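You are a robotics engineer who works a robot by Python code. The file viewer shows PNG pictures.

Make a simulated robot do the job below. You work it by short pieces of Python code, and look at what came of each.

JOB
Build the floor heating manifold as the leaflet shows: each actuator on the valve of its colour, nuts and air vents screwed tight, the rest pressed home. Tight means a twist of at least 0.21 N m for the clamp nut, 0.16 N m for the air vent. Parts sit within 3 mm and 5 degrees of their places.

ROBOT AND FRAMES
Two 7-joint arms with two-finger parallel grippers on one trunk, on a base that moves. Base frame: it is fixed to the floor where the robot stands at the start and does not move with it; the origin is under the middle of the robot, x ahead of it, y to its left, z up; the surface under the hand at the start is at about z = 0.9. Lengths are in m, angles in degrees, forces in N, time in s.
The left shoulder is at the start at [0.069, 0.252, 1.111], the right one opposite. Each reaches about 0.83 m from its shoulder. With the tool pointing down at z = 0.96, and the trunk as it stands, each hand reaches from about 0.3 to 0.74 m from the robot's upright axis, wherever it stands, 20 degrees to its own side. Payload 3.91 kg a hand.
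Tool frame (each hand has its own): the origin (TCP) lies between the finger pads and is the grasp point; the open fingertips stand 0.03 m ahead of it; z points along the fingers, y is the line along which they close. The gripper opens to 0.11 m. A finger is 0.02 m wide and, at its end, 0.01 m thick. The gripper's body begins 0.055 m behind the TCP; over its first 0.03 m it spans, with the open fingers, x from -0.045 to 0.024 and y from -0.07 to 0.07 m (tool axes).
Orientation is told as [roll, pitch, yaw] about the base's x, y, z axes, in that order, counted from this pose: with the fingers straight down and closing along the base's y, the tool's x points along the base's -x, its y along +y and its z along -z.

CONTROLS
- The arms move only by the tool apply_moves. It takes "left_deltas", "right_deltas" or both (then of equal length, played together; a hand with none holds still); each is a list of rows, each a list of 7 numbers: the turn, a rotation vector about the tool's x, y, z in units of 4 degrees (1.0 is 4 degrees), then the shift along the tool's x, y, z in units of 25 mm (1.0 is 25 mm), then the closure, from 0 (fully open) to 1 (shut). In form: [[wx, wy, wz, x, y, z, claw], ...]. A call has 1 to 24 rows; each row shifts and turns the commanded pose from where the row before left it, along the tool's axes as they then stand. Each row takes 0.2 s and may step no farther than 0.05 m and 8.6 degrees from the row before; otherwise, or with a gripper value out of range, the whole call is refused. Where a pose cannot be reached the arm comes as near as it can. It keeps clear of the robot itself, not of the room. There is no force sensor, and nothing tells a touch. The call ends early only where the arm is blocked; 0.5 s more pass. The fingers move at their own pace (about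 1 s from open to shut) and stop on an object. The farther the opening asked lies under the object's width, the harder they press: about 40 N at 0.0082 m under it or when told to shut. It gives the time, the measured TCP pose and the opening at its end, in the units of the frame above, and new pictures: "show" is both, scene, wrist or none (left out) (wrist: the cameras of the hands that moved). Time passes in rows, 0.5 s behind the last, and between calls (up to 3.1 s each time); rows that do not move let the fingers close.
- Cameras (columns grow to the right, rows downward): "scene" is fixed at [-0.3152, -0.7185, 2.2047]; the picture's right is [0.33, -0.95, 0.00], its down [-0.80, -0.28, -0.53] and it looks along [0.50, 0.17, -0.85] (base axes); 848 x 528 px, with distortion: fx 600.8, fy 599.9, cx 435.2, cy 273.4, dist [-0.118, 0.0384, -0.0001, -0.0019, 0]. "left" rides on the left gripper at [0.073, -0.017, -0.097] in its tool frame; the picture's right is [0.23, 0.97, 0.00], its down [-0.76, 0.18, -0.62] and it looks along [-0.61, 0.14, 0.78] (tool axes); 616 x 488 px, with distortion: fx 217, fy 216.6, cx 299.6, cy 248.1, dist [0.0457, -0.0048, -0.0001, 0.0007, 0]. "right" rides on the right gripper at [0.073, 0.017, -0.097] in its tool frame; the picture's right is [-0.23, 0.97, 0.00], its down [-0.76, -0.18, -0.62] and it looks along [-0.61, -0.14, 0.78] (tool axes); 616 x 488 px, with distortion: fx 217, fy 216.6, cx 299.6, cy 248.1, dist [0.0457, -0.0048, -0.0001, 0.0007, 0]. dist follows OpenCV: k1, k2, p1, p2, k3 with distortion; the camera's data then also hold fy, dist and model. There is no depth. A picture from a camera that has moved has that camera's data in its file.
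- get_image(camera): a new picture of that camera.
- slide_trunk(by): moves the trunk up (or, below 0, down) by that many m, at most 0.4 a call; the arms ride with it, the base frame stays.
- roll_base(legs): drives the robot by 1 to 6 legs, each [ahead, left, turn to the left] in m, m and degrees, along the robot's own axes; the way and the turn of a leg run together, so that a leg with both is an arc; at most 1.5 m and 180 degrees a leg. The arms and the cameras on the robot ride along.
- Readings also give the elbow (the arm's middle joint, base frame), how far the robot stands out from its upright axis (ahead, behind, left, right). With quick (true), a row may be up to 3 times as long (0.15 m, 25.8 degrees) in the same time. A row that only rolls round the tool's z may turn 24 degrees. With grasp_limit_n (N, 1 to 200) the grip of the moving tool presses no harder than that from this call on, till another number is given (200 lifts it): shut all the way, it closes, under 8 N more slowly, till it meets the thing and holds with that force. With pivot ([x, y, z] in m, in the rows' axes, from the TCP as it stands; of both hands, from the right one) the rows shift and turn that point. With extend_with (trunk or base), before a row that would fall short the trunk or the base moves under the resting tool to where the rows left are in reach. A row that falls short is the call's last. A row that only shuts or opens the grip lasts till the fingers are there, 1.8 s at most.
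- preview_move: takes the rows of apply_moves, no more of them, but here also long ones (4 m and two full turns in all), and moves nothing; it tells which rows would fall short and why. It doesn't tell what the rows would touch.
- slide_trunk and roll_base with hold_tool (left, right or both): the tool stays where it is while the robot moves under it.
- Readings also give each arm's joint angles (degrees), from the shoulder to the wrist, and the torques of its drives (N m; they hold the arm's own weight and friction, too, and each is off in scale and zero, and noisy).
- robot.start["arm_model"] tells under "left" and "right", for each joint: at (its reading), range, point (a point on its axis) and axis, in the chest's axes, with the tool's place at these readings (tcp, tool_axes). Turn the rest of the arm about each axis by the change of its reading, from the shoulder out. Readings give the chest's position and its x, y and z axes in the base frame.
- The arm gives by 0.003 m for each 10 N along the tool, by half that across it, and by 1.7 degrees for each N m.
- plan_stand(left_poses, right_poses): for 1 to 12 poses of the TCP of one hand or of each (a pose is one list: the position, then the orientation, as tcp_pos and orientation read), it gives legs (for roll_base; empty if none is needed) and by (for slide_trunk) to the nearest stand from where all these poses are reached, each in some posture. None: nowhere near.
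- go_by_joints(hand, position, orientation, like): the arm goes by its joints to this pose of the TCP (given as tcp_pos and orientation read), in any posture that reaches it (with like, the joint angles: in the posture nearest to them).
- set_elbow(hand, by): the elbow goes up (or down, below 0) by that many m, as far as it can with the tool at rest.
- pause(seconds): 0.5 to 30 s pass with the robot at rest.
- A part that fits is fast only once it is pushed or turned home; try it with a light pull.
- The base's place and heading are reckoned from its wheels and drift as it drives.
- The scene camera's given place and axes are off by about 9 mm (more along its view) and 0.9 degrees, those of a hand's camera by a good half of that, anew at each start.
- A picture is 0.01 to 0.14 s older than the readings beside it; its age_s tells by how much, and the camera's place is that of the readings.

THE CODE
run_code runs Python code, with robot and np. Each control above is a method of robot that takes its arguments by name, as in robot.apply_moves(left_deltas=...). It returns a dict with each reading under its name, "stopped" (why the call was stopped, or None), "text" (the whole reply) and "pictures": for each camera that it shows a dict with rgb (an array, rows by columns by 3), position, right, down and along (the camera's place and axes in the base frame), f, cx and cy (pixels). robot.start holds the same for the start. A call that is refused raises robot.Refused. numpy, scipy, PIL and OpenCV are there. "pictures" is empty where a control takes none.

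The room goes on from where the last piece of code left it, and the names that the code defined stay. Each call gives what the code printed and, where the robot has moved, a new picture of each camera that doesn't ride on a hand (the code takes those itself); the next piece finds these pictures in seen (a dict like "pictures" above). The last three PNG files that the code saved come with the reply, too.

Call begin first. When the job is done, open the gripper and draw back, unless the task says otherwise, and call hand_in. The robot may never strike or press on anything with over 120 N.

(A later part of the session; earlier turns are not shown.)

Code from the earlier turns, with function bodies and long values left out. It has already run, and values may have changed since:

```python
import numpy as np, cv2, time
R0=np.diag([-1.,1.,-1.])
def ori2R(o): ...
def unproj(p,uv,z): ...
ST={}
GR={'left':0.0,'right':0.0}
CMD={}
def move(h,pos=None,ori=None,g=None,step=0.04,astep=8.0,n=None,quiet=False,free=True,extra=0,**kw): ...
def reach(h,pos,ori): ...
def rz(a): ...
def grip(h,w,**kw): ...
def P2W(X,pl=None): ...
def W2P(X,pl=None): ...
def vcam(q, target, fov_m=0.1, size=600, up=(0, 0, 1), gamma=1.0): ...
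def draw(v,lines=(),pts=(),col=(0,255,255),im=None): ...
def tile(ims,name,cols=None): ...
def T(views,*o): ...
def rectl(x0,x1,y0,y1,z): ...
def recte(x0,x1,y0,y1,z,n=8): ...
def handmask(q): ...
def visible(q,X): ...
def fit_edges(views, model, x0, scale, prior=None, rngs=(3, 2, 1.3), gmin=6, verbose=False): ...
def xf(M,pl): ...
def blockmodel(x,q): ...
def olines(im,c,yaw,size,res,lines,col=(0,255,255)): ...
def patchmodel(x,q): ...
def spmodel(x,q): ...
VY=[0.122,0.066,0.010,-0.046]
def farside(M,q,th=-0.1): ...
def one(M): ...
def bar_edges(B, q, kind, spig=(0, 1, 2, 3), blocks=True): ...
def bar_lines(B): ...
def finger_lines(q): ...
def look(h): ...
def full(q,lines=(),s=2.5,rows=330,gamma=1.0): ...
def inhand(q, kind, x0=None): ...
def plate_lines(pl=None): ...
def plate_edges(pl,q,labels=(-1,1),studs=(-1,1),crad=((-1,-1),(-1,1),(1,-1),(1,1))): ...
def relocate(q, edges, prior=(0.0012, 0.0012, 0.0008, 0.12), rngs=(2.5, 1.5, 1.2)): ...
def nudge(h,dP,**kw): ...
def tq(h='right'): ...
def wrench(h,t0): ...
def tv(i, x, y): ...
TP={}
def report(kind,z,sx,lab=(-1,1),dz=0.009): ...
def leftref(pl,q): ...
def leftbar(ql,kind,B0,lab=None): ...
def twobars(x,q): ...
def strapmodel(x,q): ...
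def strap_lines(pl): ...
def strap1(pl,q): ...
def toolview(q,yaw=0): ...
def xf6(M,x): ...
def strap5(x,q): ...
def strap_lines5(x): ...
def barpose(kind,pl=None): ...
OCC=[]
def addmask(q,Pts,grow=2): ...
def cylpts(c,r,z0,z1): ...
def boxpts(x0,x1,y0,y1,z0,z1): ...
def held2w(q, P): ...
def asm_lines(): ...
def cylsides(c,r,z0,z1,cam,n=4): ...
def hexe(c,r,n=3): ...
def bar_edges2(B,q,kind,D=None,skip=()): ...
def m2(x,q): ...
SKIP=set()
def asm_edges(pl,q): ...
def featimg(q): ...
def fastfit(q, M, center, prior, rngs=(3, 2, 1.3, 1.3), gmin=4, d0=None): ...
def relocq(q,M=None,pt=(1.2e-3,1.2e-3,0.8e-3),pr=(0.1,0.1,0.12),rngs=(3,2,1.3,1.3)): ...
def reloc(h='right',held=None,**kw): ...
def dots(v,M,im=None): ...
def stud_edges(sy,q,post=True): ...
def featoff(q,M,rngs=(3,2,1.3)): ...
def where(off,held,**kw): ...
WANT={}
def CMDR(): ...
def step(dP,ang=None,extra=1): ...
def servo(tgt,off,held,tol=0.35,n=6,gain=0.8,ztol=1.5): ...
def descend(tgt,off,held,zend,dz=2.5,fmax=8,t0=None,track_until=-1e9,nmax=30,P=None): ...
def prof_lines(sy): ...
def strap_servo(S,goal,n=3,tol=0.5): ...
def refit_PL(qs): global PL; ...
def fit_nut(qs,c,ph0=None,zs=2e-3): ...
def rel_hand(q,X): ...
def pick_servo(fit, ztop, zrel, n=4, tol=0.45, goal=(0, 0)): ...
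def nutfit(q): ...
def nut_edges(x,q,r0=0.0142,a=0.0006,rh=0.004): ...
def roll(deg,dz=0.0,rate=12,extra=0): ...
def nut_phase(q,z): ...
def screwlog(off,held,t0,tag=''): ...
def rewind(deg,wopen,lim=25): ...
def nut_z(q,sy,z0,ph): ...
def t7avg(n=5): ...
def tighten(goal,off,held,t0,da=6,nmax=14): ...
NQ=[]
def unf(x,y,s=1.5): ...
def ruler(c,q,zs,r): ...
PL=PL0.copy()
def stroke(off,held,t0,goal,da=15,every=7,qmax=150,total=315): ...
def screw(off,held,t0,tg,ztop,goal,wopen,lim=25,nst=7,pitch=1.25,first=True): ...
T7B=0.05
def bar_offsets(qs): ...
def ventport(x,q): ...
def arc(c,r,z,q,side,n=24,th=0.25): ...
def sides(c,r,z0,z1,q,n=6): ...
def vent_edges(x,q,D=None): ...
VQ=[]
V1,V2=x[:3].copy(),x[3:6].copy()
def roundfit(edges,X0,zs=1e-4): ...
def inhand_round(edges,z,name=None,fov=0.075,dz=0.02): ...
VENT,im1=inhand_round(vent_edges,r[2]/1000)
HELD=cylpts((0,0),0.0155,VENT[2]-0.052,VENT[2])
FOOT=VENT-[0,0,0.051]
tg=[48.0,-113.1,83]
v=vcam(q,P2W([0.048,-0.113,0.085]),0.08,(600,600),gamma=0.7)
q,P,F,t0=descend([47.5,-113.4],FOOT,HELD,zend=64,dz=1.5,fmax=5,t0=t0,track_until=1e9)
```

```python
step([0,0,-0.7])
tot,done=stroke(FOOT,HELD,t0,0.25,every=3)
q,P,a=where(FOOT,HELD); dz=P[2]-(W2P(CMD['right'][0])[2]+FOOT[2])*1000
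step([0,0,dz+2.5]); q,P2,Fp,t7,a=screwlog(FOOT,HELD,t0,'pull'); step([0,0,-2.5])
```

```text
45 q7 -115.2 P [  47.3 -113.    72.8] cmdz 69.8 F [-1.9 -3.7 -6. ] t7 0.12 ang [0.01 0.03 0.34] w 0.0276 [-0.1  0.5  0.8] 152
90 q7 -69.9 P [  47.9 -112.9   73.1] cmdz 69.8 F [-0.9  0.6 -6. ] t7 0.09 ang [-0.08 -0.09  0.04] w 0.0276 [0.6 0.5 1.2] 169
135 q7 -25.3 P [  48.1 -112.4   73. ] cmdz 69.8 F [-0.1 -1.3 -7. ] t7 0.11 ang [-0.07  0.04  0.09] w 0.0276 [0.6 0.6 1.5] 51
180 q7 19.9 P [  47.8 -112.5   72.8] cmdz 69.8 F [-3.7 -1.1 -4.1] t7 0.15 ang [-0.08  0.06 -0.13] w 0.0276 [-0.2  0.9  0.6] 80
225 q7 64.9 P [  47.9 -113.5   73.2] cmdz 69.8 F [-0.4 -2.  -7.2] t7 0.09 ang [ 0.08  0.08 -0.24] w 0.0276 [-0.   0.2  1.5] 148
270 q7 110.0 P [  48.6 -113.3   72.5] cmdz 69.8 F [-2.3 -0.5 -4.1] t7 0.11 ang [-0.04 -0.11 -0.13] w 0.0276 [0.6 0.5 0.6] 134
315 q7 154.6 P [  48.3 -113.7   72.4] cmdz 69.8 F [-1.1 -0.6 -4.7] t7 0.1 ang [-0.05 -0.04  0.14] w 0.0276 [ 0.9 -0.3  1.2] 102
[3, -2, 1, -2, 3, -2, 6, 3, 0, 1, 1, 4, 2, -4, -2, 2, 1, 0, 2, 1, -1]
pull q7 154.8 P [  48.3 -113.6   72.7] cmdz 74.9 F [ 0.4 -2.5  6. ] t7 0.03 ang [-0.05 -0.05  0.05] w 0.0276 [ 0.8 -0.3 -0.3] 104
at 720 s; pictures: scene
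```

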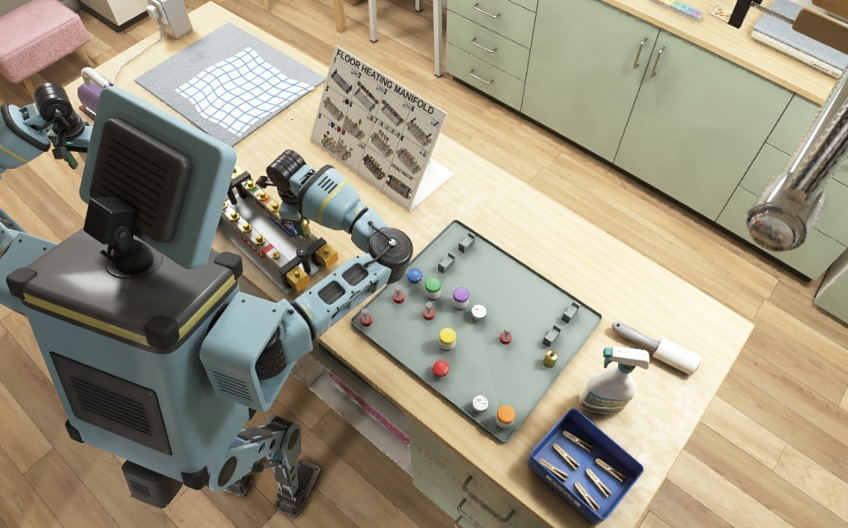

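```python
FOOT=np.array([0,0,FOOT[2]])
ok,zt,t0=screw(FOOT,HELD,t0,[47.9,-113.1],72.4,0.25,0.040,lim=30,nst=7,pitch=0.9,first=False)
```

```text
regrip [  47.8 -113.9   72.1] 0.0276
315 q7 155.0 P [  48.5 -113.6   71.6] cmdz 70.6 F [-0.9 -2.5 -4. ] t7 -0.02 ang [-0.   -0.26 -0.28] w 0.0275 [0.  0.2 0.7] 102
[0, 2, -2, -2, 1, -2, 0, -1, 3, -3, 2, 3, 3, 2, 1, -5, 2, 1, -2, 3, -3]
regrip [  47.7 -114.    70.9] 0.0273
315 q7 154.7 P [  48.8 -113.9   70.3] cmdz 69.7 F [ 0.4  0.6 -0.2] t7 0.02 ang [-0.15  0.12 -0.23] w 0.0273 [0.1 0.4 0.2] 104
[-4, -1, -2, 2, 2, 4, 0, 1, 1, 1, -1, 2, 2, 0, 1, 3, 4, 0, 1, -2, -2]
regrip [  48.3 -113.8   71. ] 0.0276
315 q7 154.7 P [  48.6 -113.6   70.3] cmdz 69.8 F [-3.  -3.8 -0.7] t7 0.02 ang [-0.11 -0.09 -0.  ] w 0.0276 [0.4 0.7 0.4] 101
[3, 3, 0, 0, 1, -1, 2, 2, 2, 2, 0, -3, -2, -1, -1, -6, 1, -1, 1, 3, -2]
regrip [  48.2 -113.1   69.5] 0.0277
[2, 0, -2, 1, 0, 5, 2, -2, 2, -3, 17, 20, 35, 21]
TIGHT after 3 192
end q7 31.7 P [  48.1 -111.4   69.3] cmdz 68.7 F [-1.9 -3.2  2. ] t7 0.24 ang [-0.24 -0.01  0.13] w 0.0277 [-0.1  1.5  0.3] 99
at 800 s; pictures: scene
```

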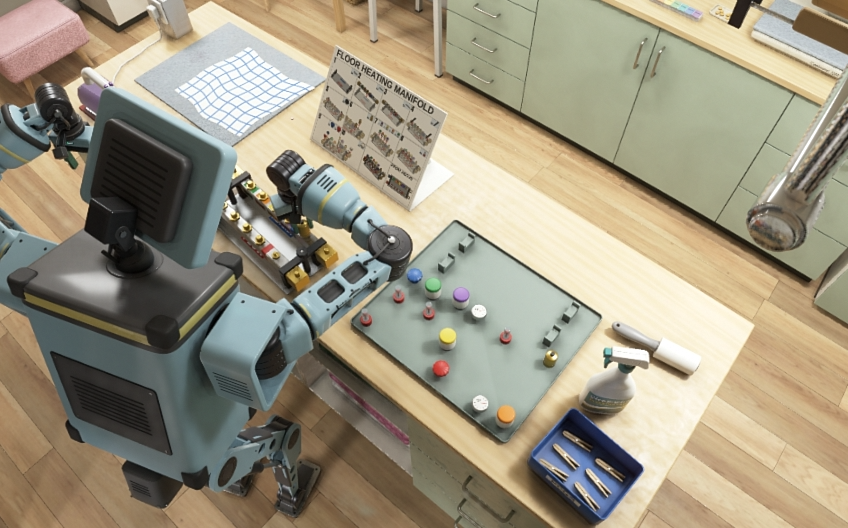

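```python
ims=[]
for i in range(4):
    q=look('right'); t=toolview(q,0); ims.append(vcam(t,FOOT+[-0.008,0,0.006],0.04,(450,300),gamma=0.7)['rgb'])
    if i==3: break
    ta=ST['t']; roll(4); print(round(tq()[6]-T7B,2),round(ST['t']-ta,2),ST['right_joint angles'][6]); screwlog(FOOT,HELD,t0,'')
tile(ims,'a')
```

```text
0.29 1.1 35.2
 q7 35.2 P [  48.  -112.    69.2] cmdz 68.7 F [-1.6 -2.3  5.7] t7 0.32 ang [-0.28  0.01  0.54] w 0.0276 [-0.2  1.4  0.4] 109
0.36 0.6 39.1
 q7 39.1 P [  47.8 -112.5   69.4] cmdz 68.7 F [ 2.8 -2.4  3.2] t7 0.39 ang [-0.2   0.12  0.56] w 0.0277 [0.  1.  0.3] 114
0.31 0.5 43.4
 q7 43.4 P [  47.7 -112.5   69.6] cmdz 68.7 F [ 1.6 -0.2  2.6] t7 0.34 ang [ 0.01 -0.    0.39] w 0.0277 [-0.8  1.   0.3] 136
at 802 s; pictures: scene, a.png
```

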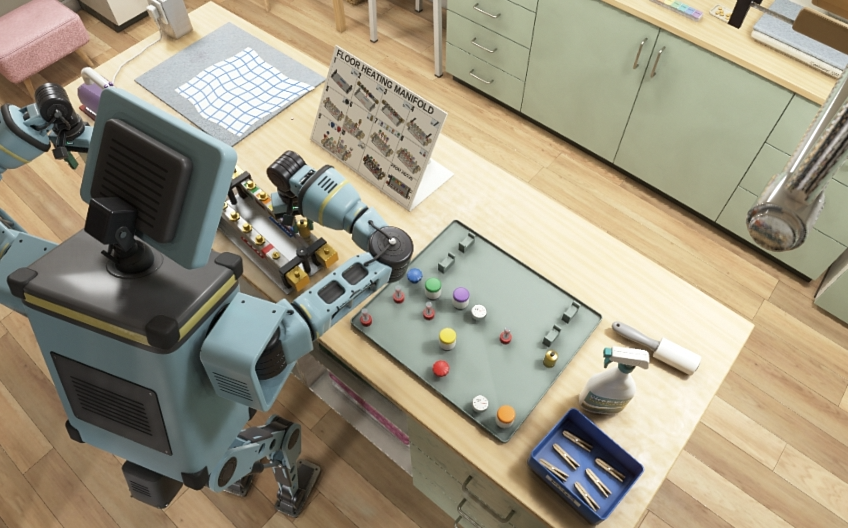

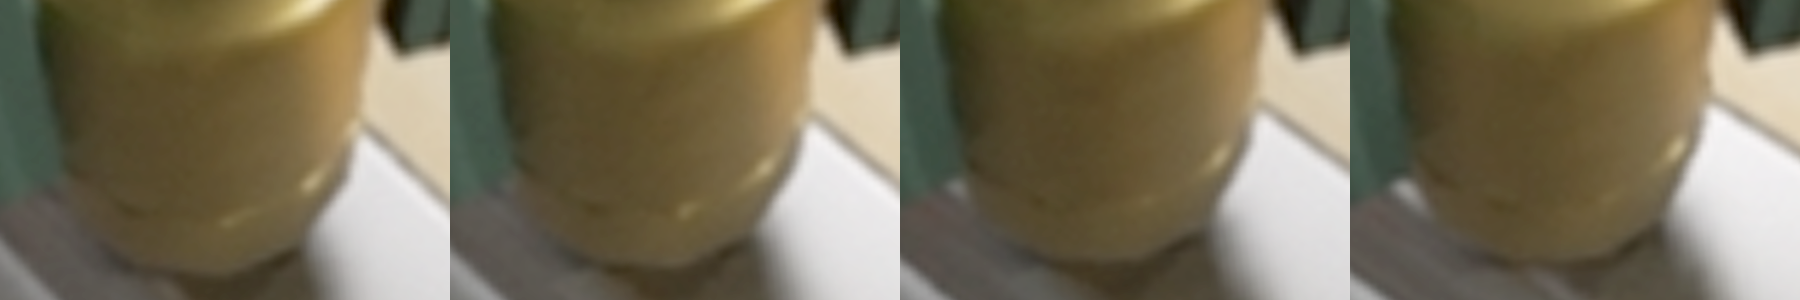

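```python
roll(-0.4); grip('right',0.045)
move('right',CMD['right'][0]+[0,0,0.075],step=0.02,extra=1)
OCC.append(cylpts((0.0479,-0.113),0.0155,0.068,0.121)); SKIP.add(('ret',6))
move('right',[0.42,-0.3,1.09],[0,0,-20])
move('right',[0.35,-0.62,1.08],[0,0,-80])
print(reach('right',[*V2[:2],1.03],[0,0,-100]),reach('right',[*V2[:2],0.948],[0,0,-100]))
move('right',[V2[0]+0.01,V2[1]+0.04,1.04],[0,-0,-100],extra=2)
q=look('right')
for z in (0.9,): print('bottle', [unproj(q,unf(x,y,2),z) for x,y in ()])
move('right',[*V2[:2],1.01],extra=2,step=0.015)
q2=look('right')
tile([full(q,[],1.5),full(q2,finger_lines(q2),1.5)],'a')
```

```text
right tgt [ 0.4558 -0.1132  1.0935] [-0.  -0.  31.4] err [ 1.6  1.9 -0.2] [0.  0.1 0.1] w 0.0448 q [ 115   30  -80  104   97 -101   43]
right tgt [ 0.42 -0.3   1.09] [  0.   0. -20.] err [ 3.3  3.8 -0.8] [0.2 0.  0.1] w 0.0448 q [ 116   62  -80  117   99 -102   76]
right tgt [ 0.35 -0.62  1.08] [  0.   0. -80.] err [ 3.2  0.  -1.1] [-0.   0.1  0. ] w 0.0448 q [ 108   94  -74   93   91 -103   79]
(True, 'every row is in reach') (True, 'every row is in reach')
right tgt [ 0.3475 -0.7568  1.04  ] [   0.    0. -100.] err [1.8 2.1 1.1] [-0.2  0.  -0.1] w 0.0448 q [103  87 -74  59  85 -97  71]
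bottle []
right tgt [ 0.3375 -0.7968  1.01  ] [  -0.   -0. -100.] err [ 1.7  1.6 -0.6] [ 0. -0.  0.] w 0.0448 q [100  83 -74  44  85 -93  61]
at 812 s; pictures: scene, a.png
```

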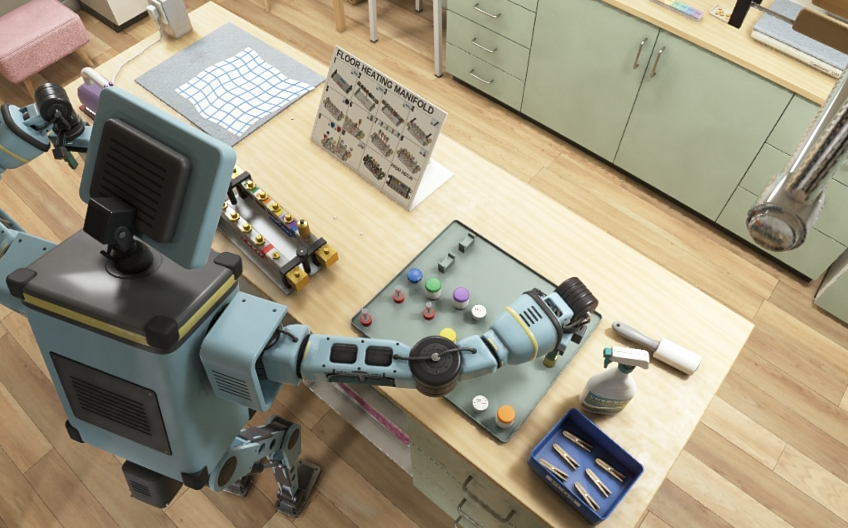

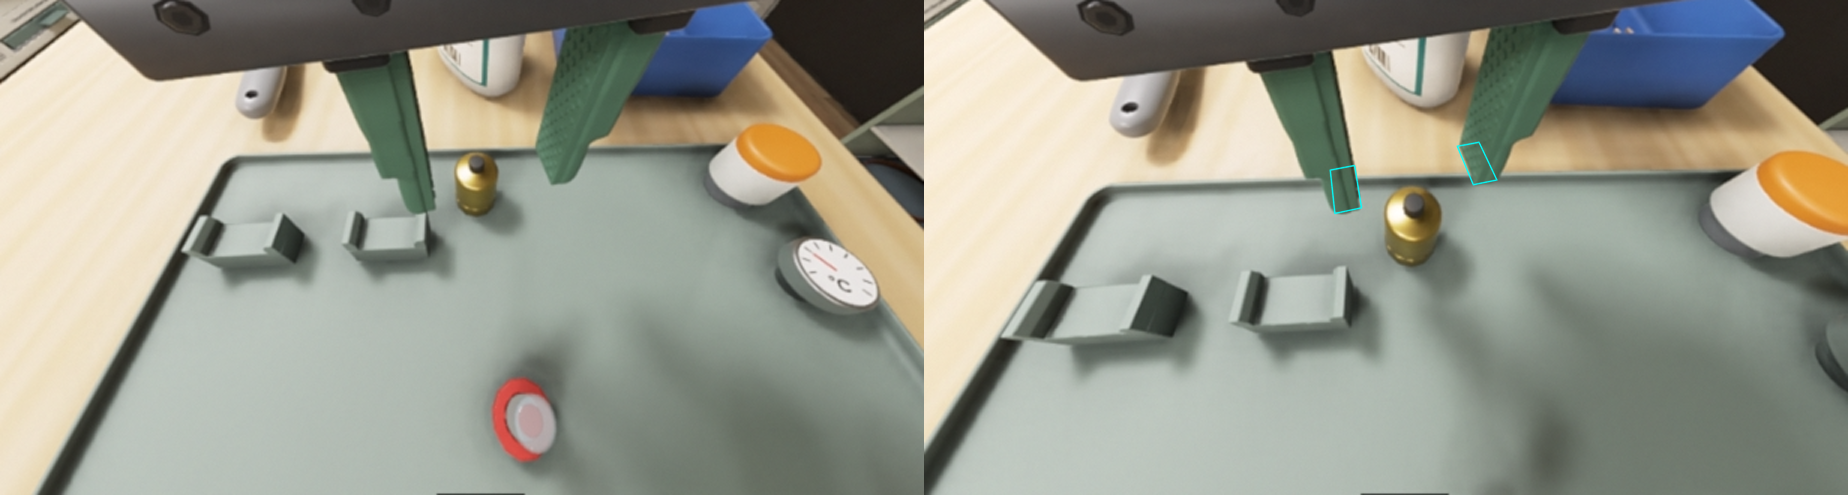

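```python
grip('right',0.041)
f=roundfit(vent_edges,V2)
pick_servo(f,V2[2],15,n=2); t0=tq()
q,X,r=pick_servo(f,V2[2],-6,n=5); print(wrench('right',t0))
print(grip('right',0,grasp_limit_n=30))
move('right',CMD['right'][0]+[0,0,0.06],step=0.015,extra=1)
VENT,im1=inhand_round(vent_edges,r[2]/1000)
HELD=cylpts((0,0),0.0155,VENT[2]-0.052,VENT[2])
move('right',[0.345,-0.72,1.06],step=0.025)
move('right',[0.35,-0.58,1.09],[0,0,-40])
move('right',[0.41,-0.35,1.09],[0,0,80])
move('right',[0.40,-0.2,1.09],[0,0,170])
YS=245
move('right',P2W([-0.048,-0.113,0.18]),[0,0,YS],extra=1)
move('right',P2W([-0.048,-0.113,0.16]),extra=2)
WANT['R']=ori2R([0,0,YS])
q=reloc(held=HELD); print(q['shift'],q['info'])
tile([full(q,asm_lines(),2)[:600],im1],'a')
```

```text
part in hand frame [ -0.2  -1.6 -54.4] [ 0.3367 -0.7962  0.9551] 57 0.19
 part in hand frame [ -1.3   0.6 -14.6] [ 0.3379 -0.7961  0.9551] 53 0.26
 part in hand frame [ -1.3   0.6 -14.6] [ 0.3379 -0.7961  0.9551] 56 0.26
 part in hand frame [ 0.1 -1.2  5. ] [ 0.3366 -0.796   0.9551] 49 0.39
 part in hand frame [-0.2 -0.5  6.1] [ 0.337  -0.7959  0.9551] 50 0.42
 part in hand frame [0.4 0.1 6.2] [ 0.3373 -0.7962  0.9551] 51 0.4
 part in hand frame [ 0.7 -0.1  4.9] [ 0.3362 -0.7964  0.9552] 52 0.46
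[-1.83 -0.55  0.3   0.15 -0.36  0.03]
0.0278
right tgt [ 0.3357 -0.7953  1.0094] [  -0.   -0. -100.] err [ 1.7 -1.5  0.3] [ 0. -0.  0.] w 0.0278 q [ 98  83 -71  44  84 -93  61]
in hand [ 0.21 -0.19  4.48] {'n': 33, 'med': 0.26} with tilt [ 0.13 -0.18  4.46] -0.19 {'n': 34, 'med': 0.23}
right tgt [ 0.345 -0.72   1.06 ] [  -0.   -0. -100.] err [ 0.9 -1.2 -0.1] [-0.1  0.  -0.1] w 0.0278 q [  99   91  -67   70   86 -100   79]
right tgt [ 0.35 -0.58  1.09] [  0.   0. -40.] err [0.3 1.5 1.8] [ 0.3  0.1 -0. ] w 0.0278 q [  98   95  -62  101   94 -104   47]
right tgt [ 0.41 -0.35  1.09] [ 0.  0. 80.] err [-1.6  1.3  0.8] [-0.  -0.1 -0.3] w 0.0278 q [ 105   69  -66  118   97 -107  -30]
right tgt [ 0.4  -0.2   1.09] [  0.   0. 170.] err [-0.1  0.9  0.2] [ 0.3  0.  -0.1] w 0.0278 q [ 115   49  -77  122  101 -102  -95]
right tgt [ 0.37   -0.0714  1.0843] [   0.    0. -115.] err [-1.5 -1.1 -0.2] [0.  0.  0.2] w 0.0278 q [ 114   27  -78  119   99 -100 -151]
right tgt [ 0.37   -0.0714  1.0643] [   0.    0. -115.] err [ 0.2 -0.6  0.7] [0.  0.  0.1] w 0.0278 q [ 113   27  -80  120   97  -98 -151]
[-0.5 -0.5  0.4] {'n': 98, 'med': 0.43, 'sd': array([0.23, 0.2 , 0.4 ])}
at 833 s; pictures: scene, a.png
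```

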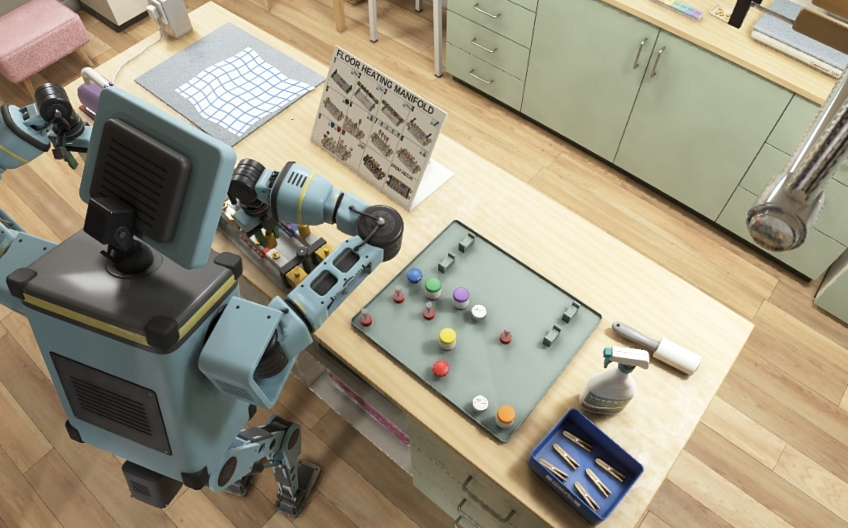

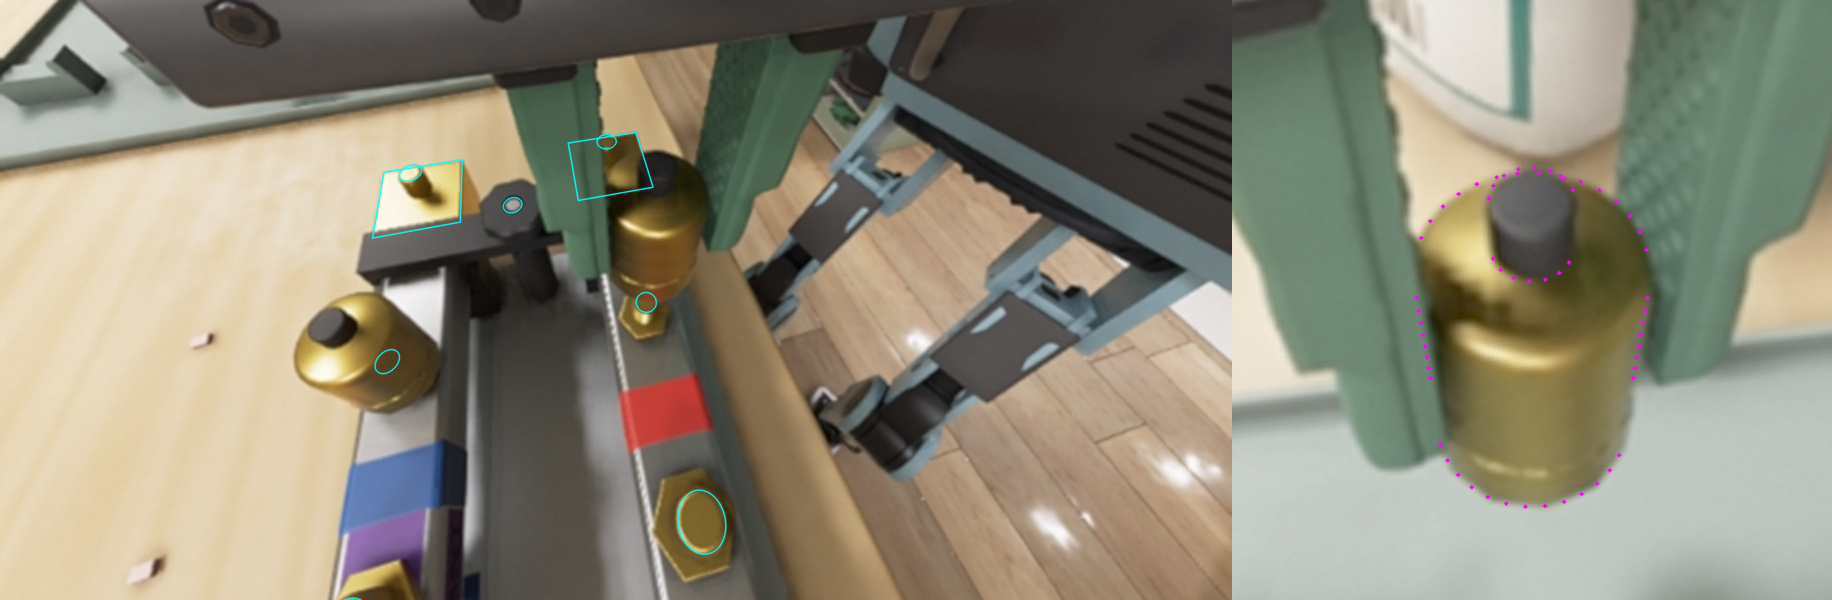

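```python
lib12=r'''
def cmdP(off):
    p,R=CMD['right']; return W2P(p+np.array(off)@(R@R0).T)*1000
def insert(tg,off,held,zentry,fsearch=4.5,dz=1.5,hover=4.5):
    # returns once the foot is 2.5 mm past the entry height
    q,P=servo([tg[0],tg[1],zentry+hover],off,held,tol=0.4,n=5)
    q,P,F,t0=descend(tg,off,held,zend=zentry-2.5,dz=dz,fmax=fsearch,P=P)
    if P[2]>=zentry-2.5:
        zb=P[2]; cur=np.zeros(2); print('blocked at',zb)
        for rad,nn in((0.9,4),(1.6,6),(2.4,8)):
            for k in range(nn):
                w=rad*np.array([np.cos(2*np.pi*k/nn+rad),np.sin(2*np.pi*k/nn+rad)]); step([*(w-cur),0]); cur=w
                q,P,Fp,t7,a=screwlog(off,held,t0,'search')
                if P[2]<zb-1.2: break
            else: continue
            break
        else:
            step([*(-cur),0]); print('NOT IN'); return False,P,t0
        step([*(-cur*0.7),0])
    return True,P,t0
'''
open('lib12.py','w').write(lib12); exec(lib12)
FOOT=np.array([VENT[0]-0.0003,0.0003,VENT[2]-0.051])
tg=[-48.0,-113.3]
move('right',P2W([-0.048,-0.1133,0.087-FOOT[2]]),step=0.02,extra=1,quiet=True)
ok,P,t0=insert(tg,FOOT,HELD,77.7)
if ok: q,P,F,t0=descend(tg,FOOT,HELD,zend=64,dz=1.5,fmax=5,t0=t0,track_until=1e9)
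```

```text
servo [ -48.2 -113.1   87.7] ang [-0.1  -0.05 -0.02] [-0.5  0.   0.2] 93 0.46
 servo [ -47.2 -114.1   82.1] ang [-0.07 -0.02  0.  ] [-0.5 -0.2 -0. ] 93 0.45
 servo [ -47.9 -113.4   81.8] ang [-0.03 -0.06 -0.01] [0.  0.1 0.2] 91 0.4
 down [ -48.7 -112.8   80.3] cmdz 80.2 F [ 1.   1.3 -0.4] ang [-0.07 -0.1   0.04] 89 0.43
 down [ -47.8 -113.2   78.7] cmdz 78.7 F [ 0.3 -1.  -1. ] ang [-0.05 -0.06 -0.03] 93 0.44
 down [ -47.7 -113.4   76.9] cmdz 77.2 F [ 1.5 -0.5 -0.7] ang [-0.14 -0.02 -0.05] 88 0.42
 down [ -47.7 -113.7   74.5] cmdz 75.7 F [0.3 0.  2.1] ang [-0.14  0.01  0.02] 94 0.39
 down [ -47.5 -113.7   74.1] cmdz 74.2 F [ 1.5 -0.2  0.2] ang [-0.16 -0.05 -0.01] 93 0.44
 down [ -47.5 -113.8   74. ] cmdz 72.7 F [-1.5 -3.1 -3.6] ang [-0.09 -0.06 -0.03] 92 0.43
 down [ -47.4 -113.8   73.9] cmdz 71.2 F [-1.5 -2.3 -5.6] ang [-0.09 -0.06 -0.05] 95 0.4
at 839 s; pictures: scene
```

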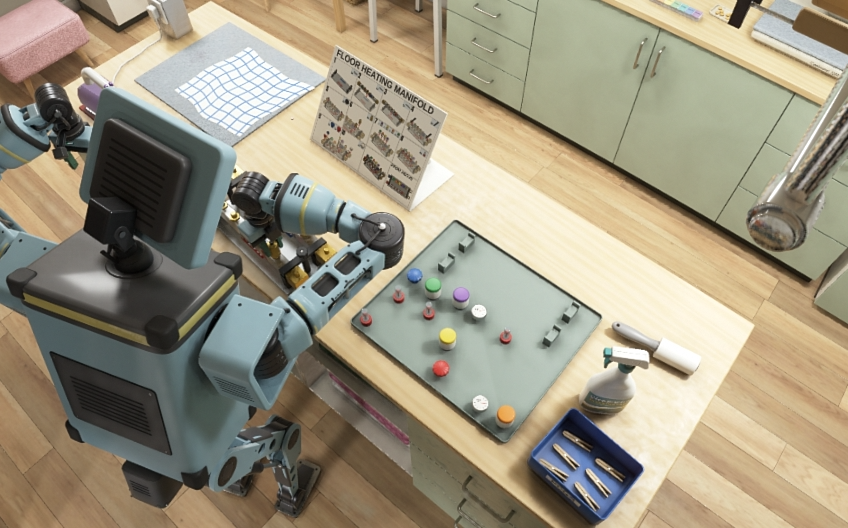

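```python
step([0,0,-0.5])
tot,done=stroke(FOOT,HELD,t0,0.25,every=7)
q,P,a=where(FOOT,HELD); dz=P[2]-cmdP(FOOT)[2]
step([0,0,dz+2.5]); q,P2,Fp,t7,a=screwlog(FOOT,HELD,t0,'pull'); step([0,0,-2.5])
if Fp[2]>3:
    FOOT=np.array([0,0,FOOT[2]])
    ok,zt,t0=screw(FOOT,HELD,t0,[-47.9,-113.4],73.0,0.24,0.040,lim=30,nst=6,pitch=0.9,first=False)
```

```text
105 q7 -46.7 P [ -47.8 -113.8   73.2] cmdz 70.7 F [ 1.   4.4 -6.5] t7 0.04 ang [-0.18  0.01  0.31] w 0.0278 [ 0.3 -0.   0.7] 175
210 q7 58.1 P [ -47.7 -113.6   72.1] cmdz 70.7 F [ 0.2  1.2 -5.3] t7 0.07 ang [-0.06  0.18  0.29] w 0.0278 [ 0.8 -0.2 -0.2] 54
315 q7 163.4 P [ -47.4 -113.3   72.8] cmdz 70.7 F [-0.9  3.3 -5.1] t7 0.07 ang [-0.02 -0.13  0.16] w 0.0278 [ 0.4 -0.5  1.3] 120
[-2, 2, 2, -4, 3, -2, -4, -1, 2, 4, 1, 3, 1, -1, 5, 1, 2, -3, -4, 1, -1]
pull q7 163.7 P [ -47.5 -113.3   73.2] cmdz 75.3 F [1.1 3.4 5. ] t7 0.0 ang [-0.05 -0.09 -0.13] w 0.0278 [ 0.1 -0.2 -0. ] 119
regrip [ -49.1 -113.5   73.3] 0.0276
315 q7 163.6 P [ -47.8 -113.3   72.2] cmdz 71.3 F [-1.2  1.9 -1. ] t7 0.0 ang [-0.04 -0.   -0.18] w 0.0276 [ 0.4 -0.1  1.1] 118
[6, 3, -2, 2, 2, 5, 5, 2, 2, 0, 2, 4, -1, 1, -4, 3, 3, 2, 2, -1, -1]
regrip [ -47.8 -113.2   72.3] 0.0276
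315 q7 163.7 P [ -48.2 -113.1   71.4] cmdz 70.8 F [-0.1  2.4 -0.6] t7 0.01 ang [ 0.12  0.13 -0.18] w 0.0276 [0.1 0.1 0.3] 117
[0, 2, 3, 1, 2, -4, 2, 2, 1, 3, 3, 3, -2, 4, -1, 3, 0, 0, -3, -2, 2]
regrip [ -48.  -113.1   71.2] 0.0277
315 q7 163.8 P [ -47.9 -113.3   68.8] cmdz 68.8 F [-0.4  2.7 -0.1] t7 0.0 ang [ 0.11  0.04 -0.07] w 0.0277 [ 0.2 -0.9  0.3] 114
[-3, 1, 4, 1, 0, -1, 0, 2, 1, 3, -1, 0, 1, -3, -2, -4, 0, 1, 1, 5, -2]
regrip [ -48.6 -112.9   70.6] 0.0276
[-1, 0, -2, 0, 1, -2, -1, -1, 0, 0, 15, 22, 27, 27]
TIGHT after 3 192
end q7 40.0 P [ -48.2 -111.5   69.7] cmdz 69.8 F [-1.7 -1.6 -2. ] t7 0.29 ang [-0.09 -0.09  0.45] w 0.0275 [ 0.2  0.3 -0.4] 39
at 936 s; pictures: scene
```

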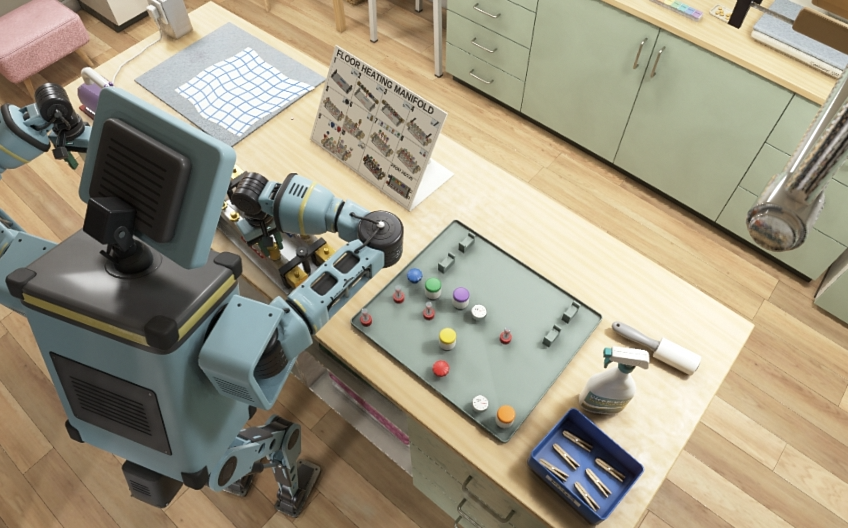

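```python
roll(4); print(round(tq()[6]-T7B,2))
roll(-0.4); grip('right',0.045)
move('right',CMD['right'][0]+[0,0,0.075],step=0.02,extra=1)
OCC.append(cylpts((-0.0479,-0.1133),0.0155,0.068,0.121)); SKIP.add(('flow',6))
GR['right']=0.0
move('right',[0.42,-0.3,1.09],[0,0,20])
CQ=[]
for p_,o in (([0.42,-0.50,1.04],-20),([0.40,-0.56,1.04],70),([0.33,-0.52,1.04],0),([0.34,-0.56,1.04],150),([0.44,-0.46,1.04],120)):
    move('right',p_,[0,0,o],extra=3,quiet=True); CQ.append(look('right'))
ims=[]
for q_,k in((CQ[2],'purple'),(CQ[4],'yellow'),(CQ[0],'green'),(NQ[1],'orange')):
    c_=TP[k]+[0.002,0,0]; v=vcam(q_,[*c_[:2],0.93],0.075,(460,600),gamma=0.7); ims.append(draw(v,ruler(c_,q_,np.arange(0.9035,0.965,0.01),0.021)))
tile(ims,'a')
```

```text
0.2
right tgt [ 0.3693 -0.0705  1.0957] [ 0.   0.  49.4] err [-0.6  1.3 -1.9] [ 0.2 -0.4 -0.2] w 0.0444 q [ 116   26  -78  119  100 -100   44]
right tgt [ 0.42 -0.3   1.09] [ 0.  0. 20.] err [ 0.   0.7 -3. ] [0.  0.  0.1] w 0.1101 q [ 113   62  -77  118   98 -103   36]
at 954 s; pictures: scene, a.png
```

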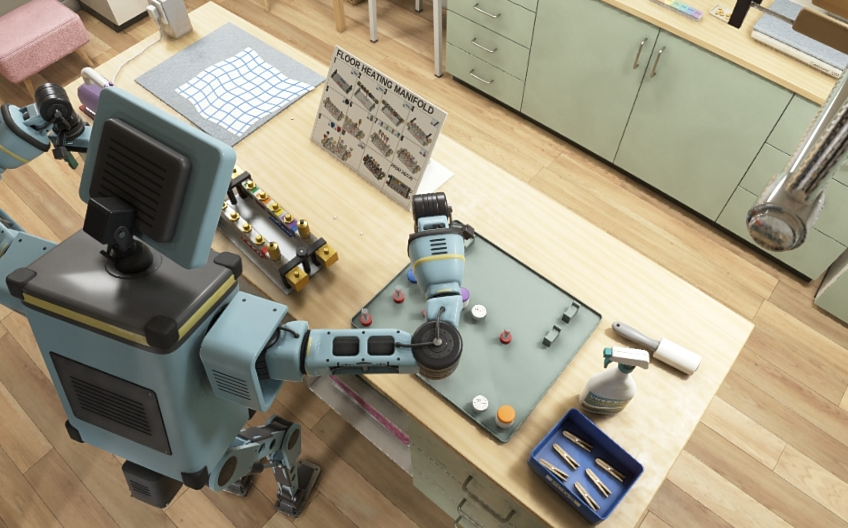

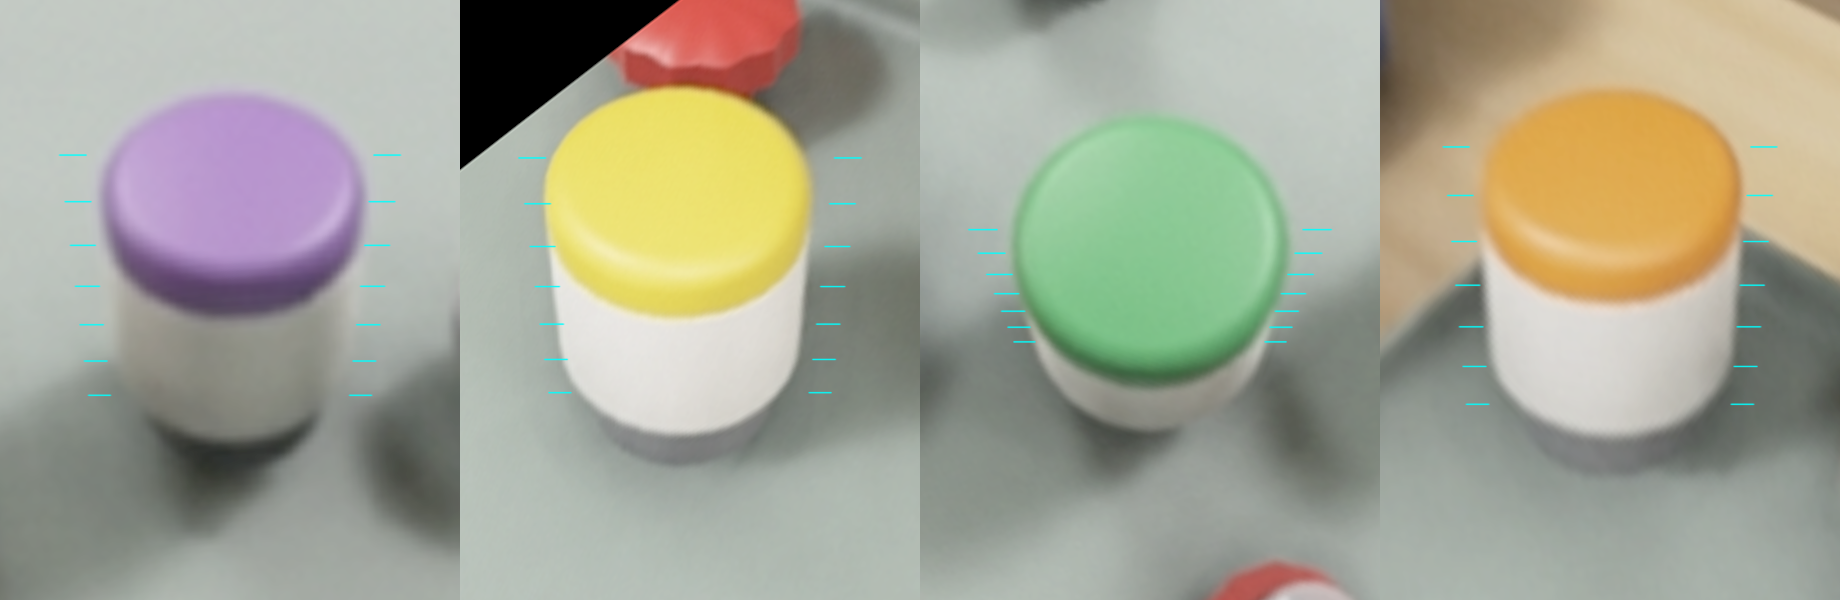

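```python
AD=[0.0195,-0.002,0.020,-0.012,0.0197,-0.042,0.016,-0.054]
def act_edges(x,q,D=None):
    rt,zt,rc,zc,rb,zb,rf,zf=AD if D is None else D; z=x[2]
    d=np.hypot(*(np.array(x[:2])-q['position'][:2])); h=q['position'][2]-z
    vis_b=(d-rb)/(h-zb)>(d-rc)/(h-zc)*0+0.12
    ft=arc(x,rf,z+zf,q,-1,32,0.75); ft[:,6]*=((d-rf)/(h-zf)<(d-rb)/(h-zb)-0.012)
    bb=arc(x,rb,z+zb,q,-1,32,0.3); bb[:,6]*=vis_b
    return np.vstack([arc(x,rt,z+zt,q,1,40,0.05),arc(x,rc,z+zc,q,-1,32,0.3)*np.r_[np.ones(6),vis_b],sides(x,rb,z-0.038,z-0.016,q,6),bb,ft])
AP={}
names=['purple','yellow','green']
x0=np.r_[np.concatenate([np.r_[TP[k][:2]+[0.002,0],0.9575] for k in names]),AD]
for i,k in enumerate(names):
    x0[3*i:3*i+3],info=fit_edges(CQ,act_edges,x0[3*i:3*i+3],[1e-3]*3,prior=[5e-3,5e-3,5e-4],rngs=(7,4,2)); print(k,x0[3*i:3*i+3],info)
x,info=fit_edges(CQ,lambda x,q:np.vstack([act_edges(x[3*i:3*i+3],q,x[9:]) for i in range(3)]),x0,[1e-3]*17,prior=[3e-3,3e-3,1e-3]*3+[2e-3]*8,rngs=(2.5,1.5)); print(x[:9].reshape(3,3),x[9:]*1000,info)
AD=list(x[9:])
for i,k in enumerate(names): AP[k]=x[3*i:3*i+3].copy()
AP['orange'],info=fit_edges(NQ+VQ,act_edges,np.r_[TP['orange'][:2]+[0.002,0],x[2]],[1e-3]*3,prior=[5e-3,5e-3,5e-4],rngs=(7,4,2,1.3)); print(AP['orange'],info)
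ims=[]
for q_,k in((CQ[2],'purple'),(CQ[4],'yellow'),(CQ[0],'green'),(NQ[1],'orange')):
    v=vcam(q_,AP[k]-[0,0,0.027],0.075,(460,500),gamma=0.7); ims.append(dots(v,act_edges(AP[k],q_)))
tile(ims,'a')
```

```text
purple [ 0.4207 -0.5468  0.9596] {'n': 231, 'med': 0.53}
yellow [ 0.3023 -0.551   0.9597] {'n': 279, 'med': 0.62}
green [ 0.4252 -0.4725  0.9594] {'n': 289, 'med': 0.58}
[[ 0.421  -0.5469  0.9593]
 [ 0.3022 -0.551   0.9602]
 [ 0.4251 -0.4727  0.9595]] [ 19.351   -2.1941  19.8535 -10.1556  20.0924 -40.661   15.9677 -56.9287] {'n': 813, 'med': 0.22}
[ 0.1605 -0.7318  0.9603] {'n': 315, 'med': 0.3}
at 954 s; pictures: a.png
```

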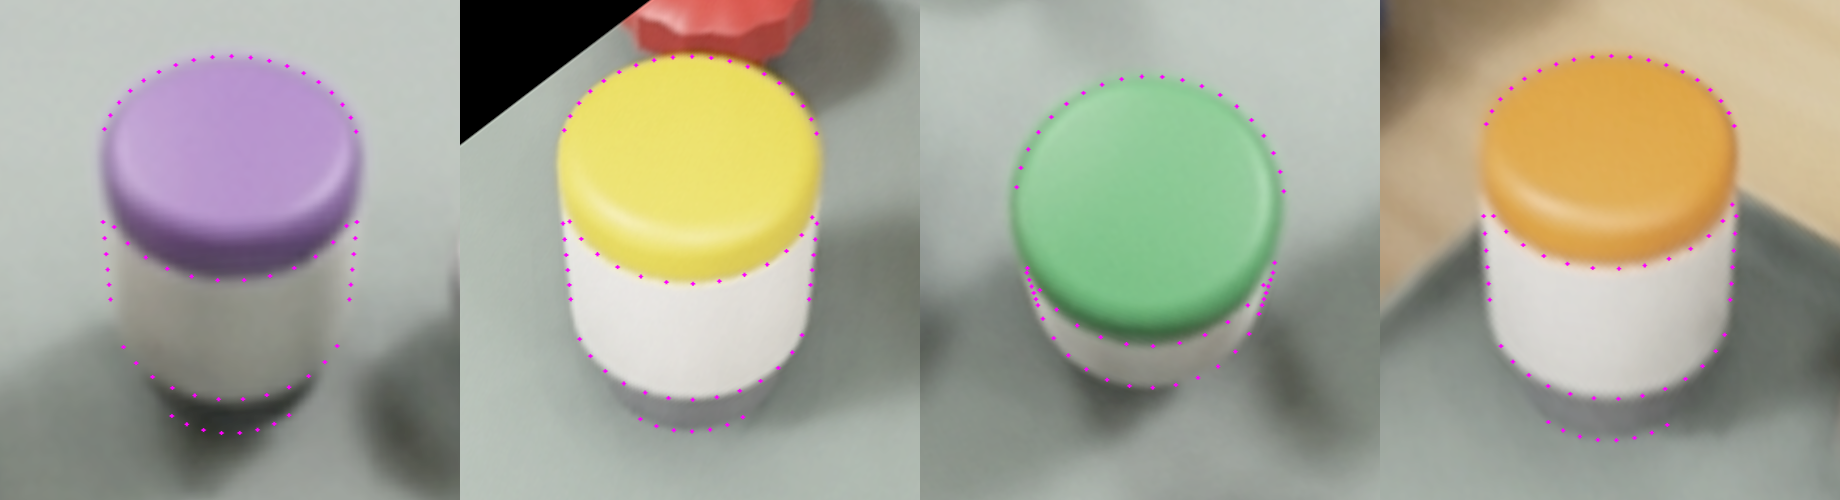

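```python
lib13=r'''
def fetch(edges,X0,yaw,wopen,zrel,lim=40,zpre=15,zhover=1.03,lift=0.09,dz=0.025,fov=0.08):
    GR['right']=1-wopen/0.11
    ok,tx=reach('right',[*X0[:2],zhover+0.04],[0,0,yaw]); assert ok,tx
    move('right',[*X0[:2],zhover+0.04],[0,0,yaw],quiet=True)
    move('right',[*X0[:2],zhover],extra=2,step=0.025,quiet=True)
    q=look('right'); X0,info=fit_edges([q],edges,X0,[1e-3]*3,prior=[5e-3,5e-3,1e-4],rngs=(6,3,1.5)); print('first look',X0,info)
    assert info['med']<0.7,info
    f=roundfit(edges,X0)
    pick_servo(f,X0[2],max(zpre,34),n=3,tol=1.0); t0=tq()
    q,X,r=pick_servo(f,X0[2],zrel,n=5,tol=0.6); F=wrench('right',t0); print('force',F[:3])
    assert F[2]>-4,'touch'
    print('width',grip('right',0,grasp_limit_n=lim))
    move('right',CMD['right'][0]+[0,0,lift],step=0.02,extra=1,quiet=True)
    return inhand_round(edges,r[2]/1000,dz=dz,fov=fov)
def hover(tg,foot,yaw,zfoot,via=(0.42,-0.3),zcarry=1.12):
    p=CMD['right'][0]
    if p[2]<zcarry: move('right',[p[0],p[1],min(zcarry,p[2]+0.04)],quiet=True)
    if via is not None: move('right',[*via,zcarry],[0,0,yaw],quiet=True,step=0.035)
    T=P2W([tg[0]/1000,tg[1]/1000,zfoot/1000])-rz(yaw)@foot
    ok,tx=reach('right',[*T[:2],zcarry],[0,0,yaw]); assert ok,tx
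    move('right',[*T[:2],zcarry],[0,0,yaw],quiet=True,step=0.035)
    move('right',T,step=0.02,extra=2)
    WANT['R']=ori2R([0,0,yaw])
def press(off,held,t0,fmax=25,dz=1.5,nmax=24,zmin=60):
    log=[]
    for i in range(nmax):
        step([0,0,-dz]); q,P,a=where(off,held); F=wrench('right',t0); Fp=F[:3]@rz(PL[3])
        print(' press',P.round(1),'cmdz',cmdP(off)[2].round(1),'F',Fp.round(1),'ang',a.round(2),q['info']['n'],q['info']['med'])
        if F[2]<-fmax or P[2]<zmin or ST['stopped']: break
    return q,P
def pulltest(off,held,t0,d=2.5):
    q,P,a=where(off,held); dz=P[2]-cmdP(off)[2]
    step([0,0,dz]); step([0,0,d]); q,P2,Fp,t7,a=screwlog(off,held,t0,'pull'); step([0,0,-d])
    return P2[2]-P[2],Fp[2]
'''
open('lib13.py','w').write(lib13); exec(lib13)
for k in AP: AP[k][2]=0.9597
ACT,im1=fetch(act_edges,AP['purple'],68,0.056,-6)
HELD=cylpts((0,0),0.021,ACT[2]-0.057,ACT[2]); FOOT=np.array([ACT[0]-0.0002,0.0002,ACT[2]-0.056])
def valve(kind,i): return W2P(P2W([0,VY[i],0],barpose(kind)))[:2]*1000
tg=valve('ret',3); print(tg)
hover(tg,FOOT,PL[3]+90,100,zcarry=1.11)
q=reloc(held=HELD); print(q['shift'],q['info'])
tile([full(q,asm_lines(),2)[:600],im1],'a')
```

```text
first look [ 0.4202 -0.547   0.9597] {'n': 54, 'med': 0.19}
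 part in hand frame [ -2.3   1.2 -70.2] [ 0.4202 -0.547   0.9597] 55 0.21
 part in hand frame [  0.7  -0.4 -34.9] [ 0.4207 -0.547   0.959 ] 57 0.19
 part in hand frame [  0.7  -0.4 -35. ] [ 0.4207 -0.547   0.9589] 57 0.2
 part in hand frame [ 1.6 -0.3  6.3] [ 0.4205 -0.5468  0.9598] 62 0.23
 part in hand frame [0.7 0.6 6.8] [ 0.4202 -0.5464  0.9596] 58 0.19
 part in hand frame [ 0.1 -0.1  6.5] [ 0.4211 -0.5468  0.9601] 58 0.19
force [-2.99 -1.67  1.67]
width 0.0392
in hand [ 0.55 -0.14  6.52] {'n': 44, 'med': 0.22} with tilt [ 0.2  -0.06  6.84] -0.42 {'n': 44, 'med': 0.14}
[ 47.7733 -46.0881]
right tgt [ 0.4852 -0.0521  1.0538] [ 0.  -0.  64.7] err [ 0.3 -1.8  0.5] [ 0.1 -0.   0.1] w 0.0392 q [114  20 -85  94  93 -96   9]
[ 0.3 -0.1  0.1] {'n': 111, 'med': 0.28, 'sd': array([0.21, 0.2 , 0.34])}
at 970 s; pictures: scene, a.png
```

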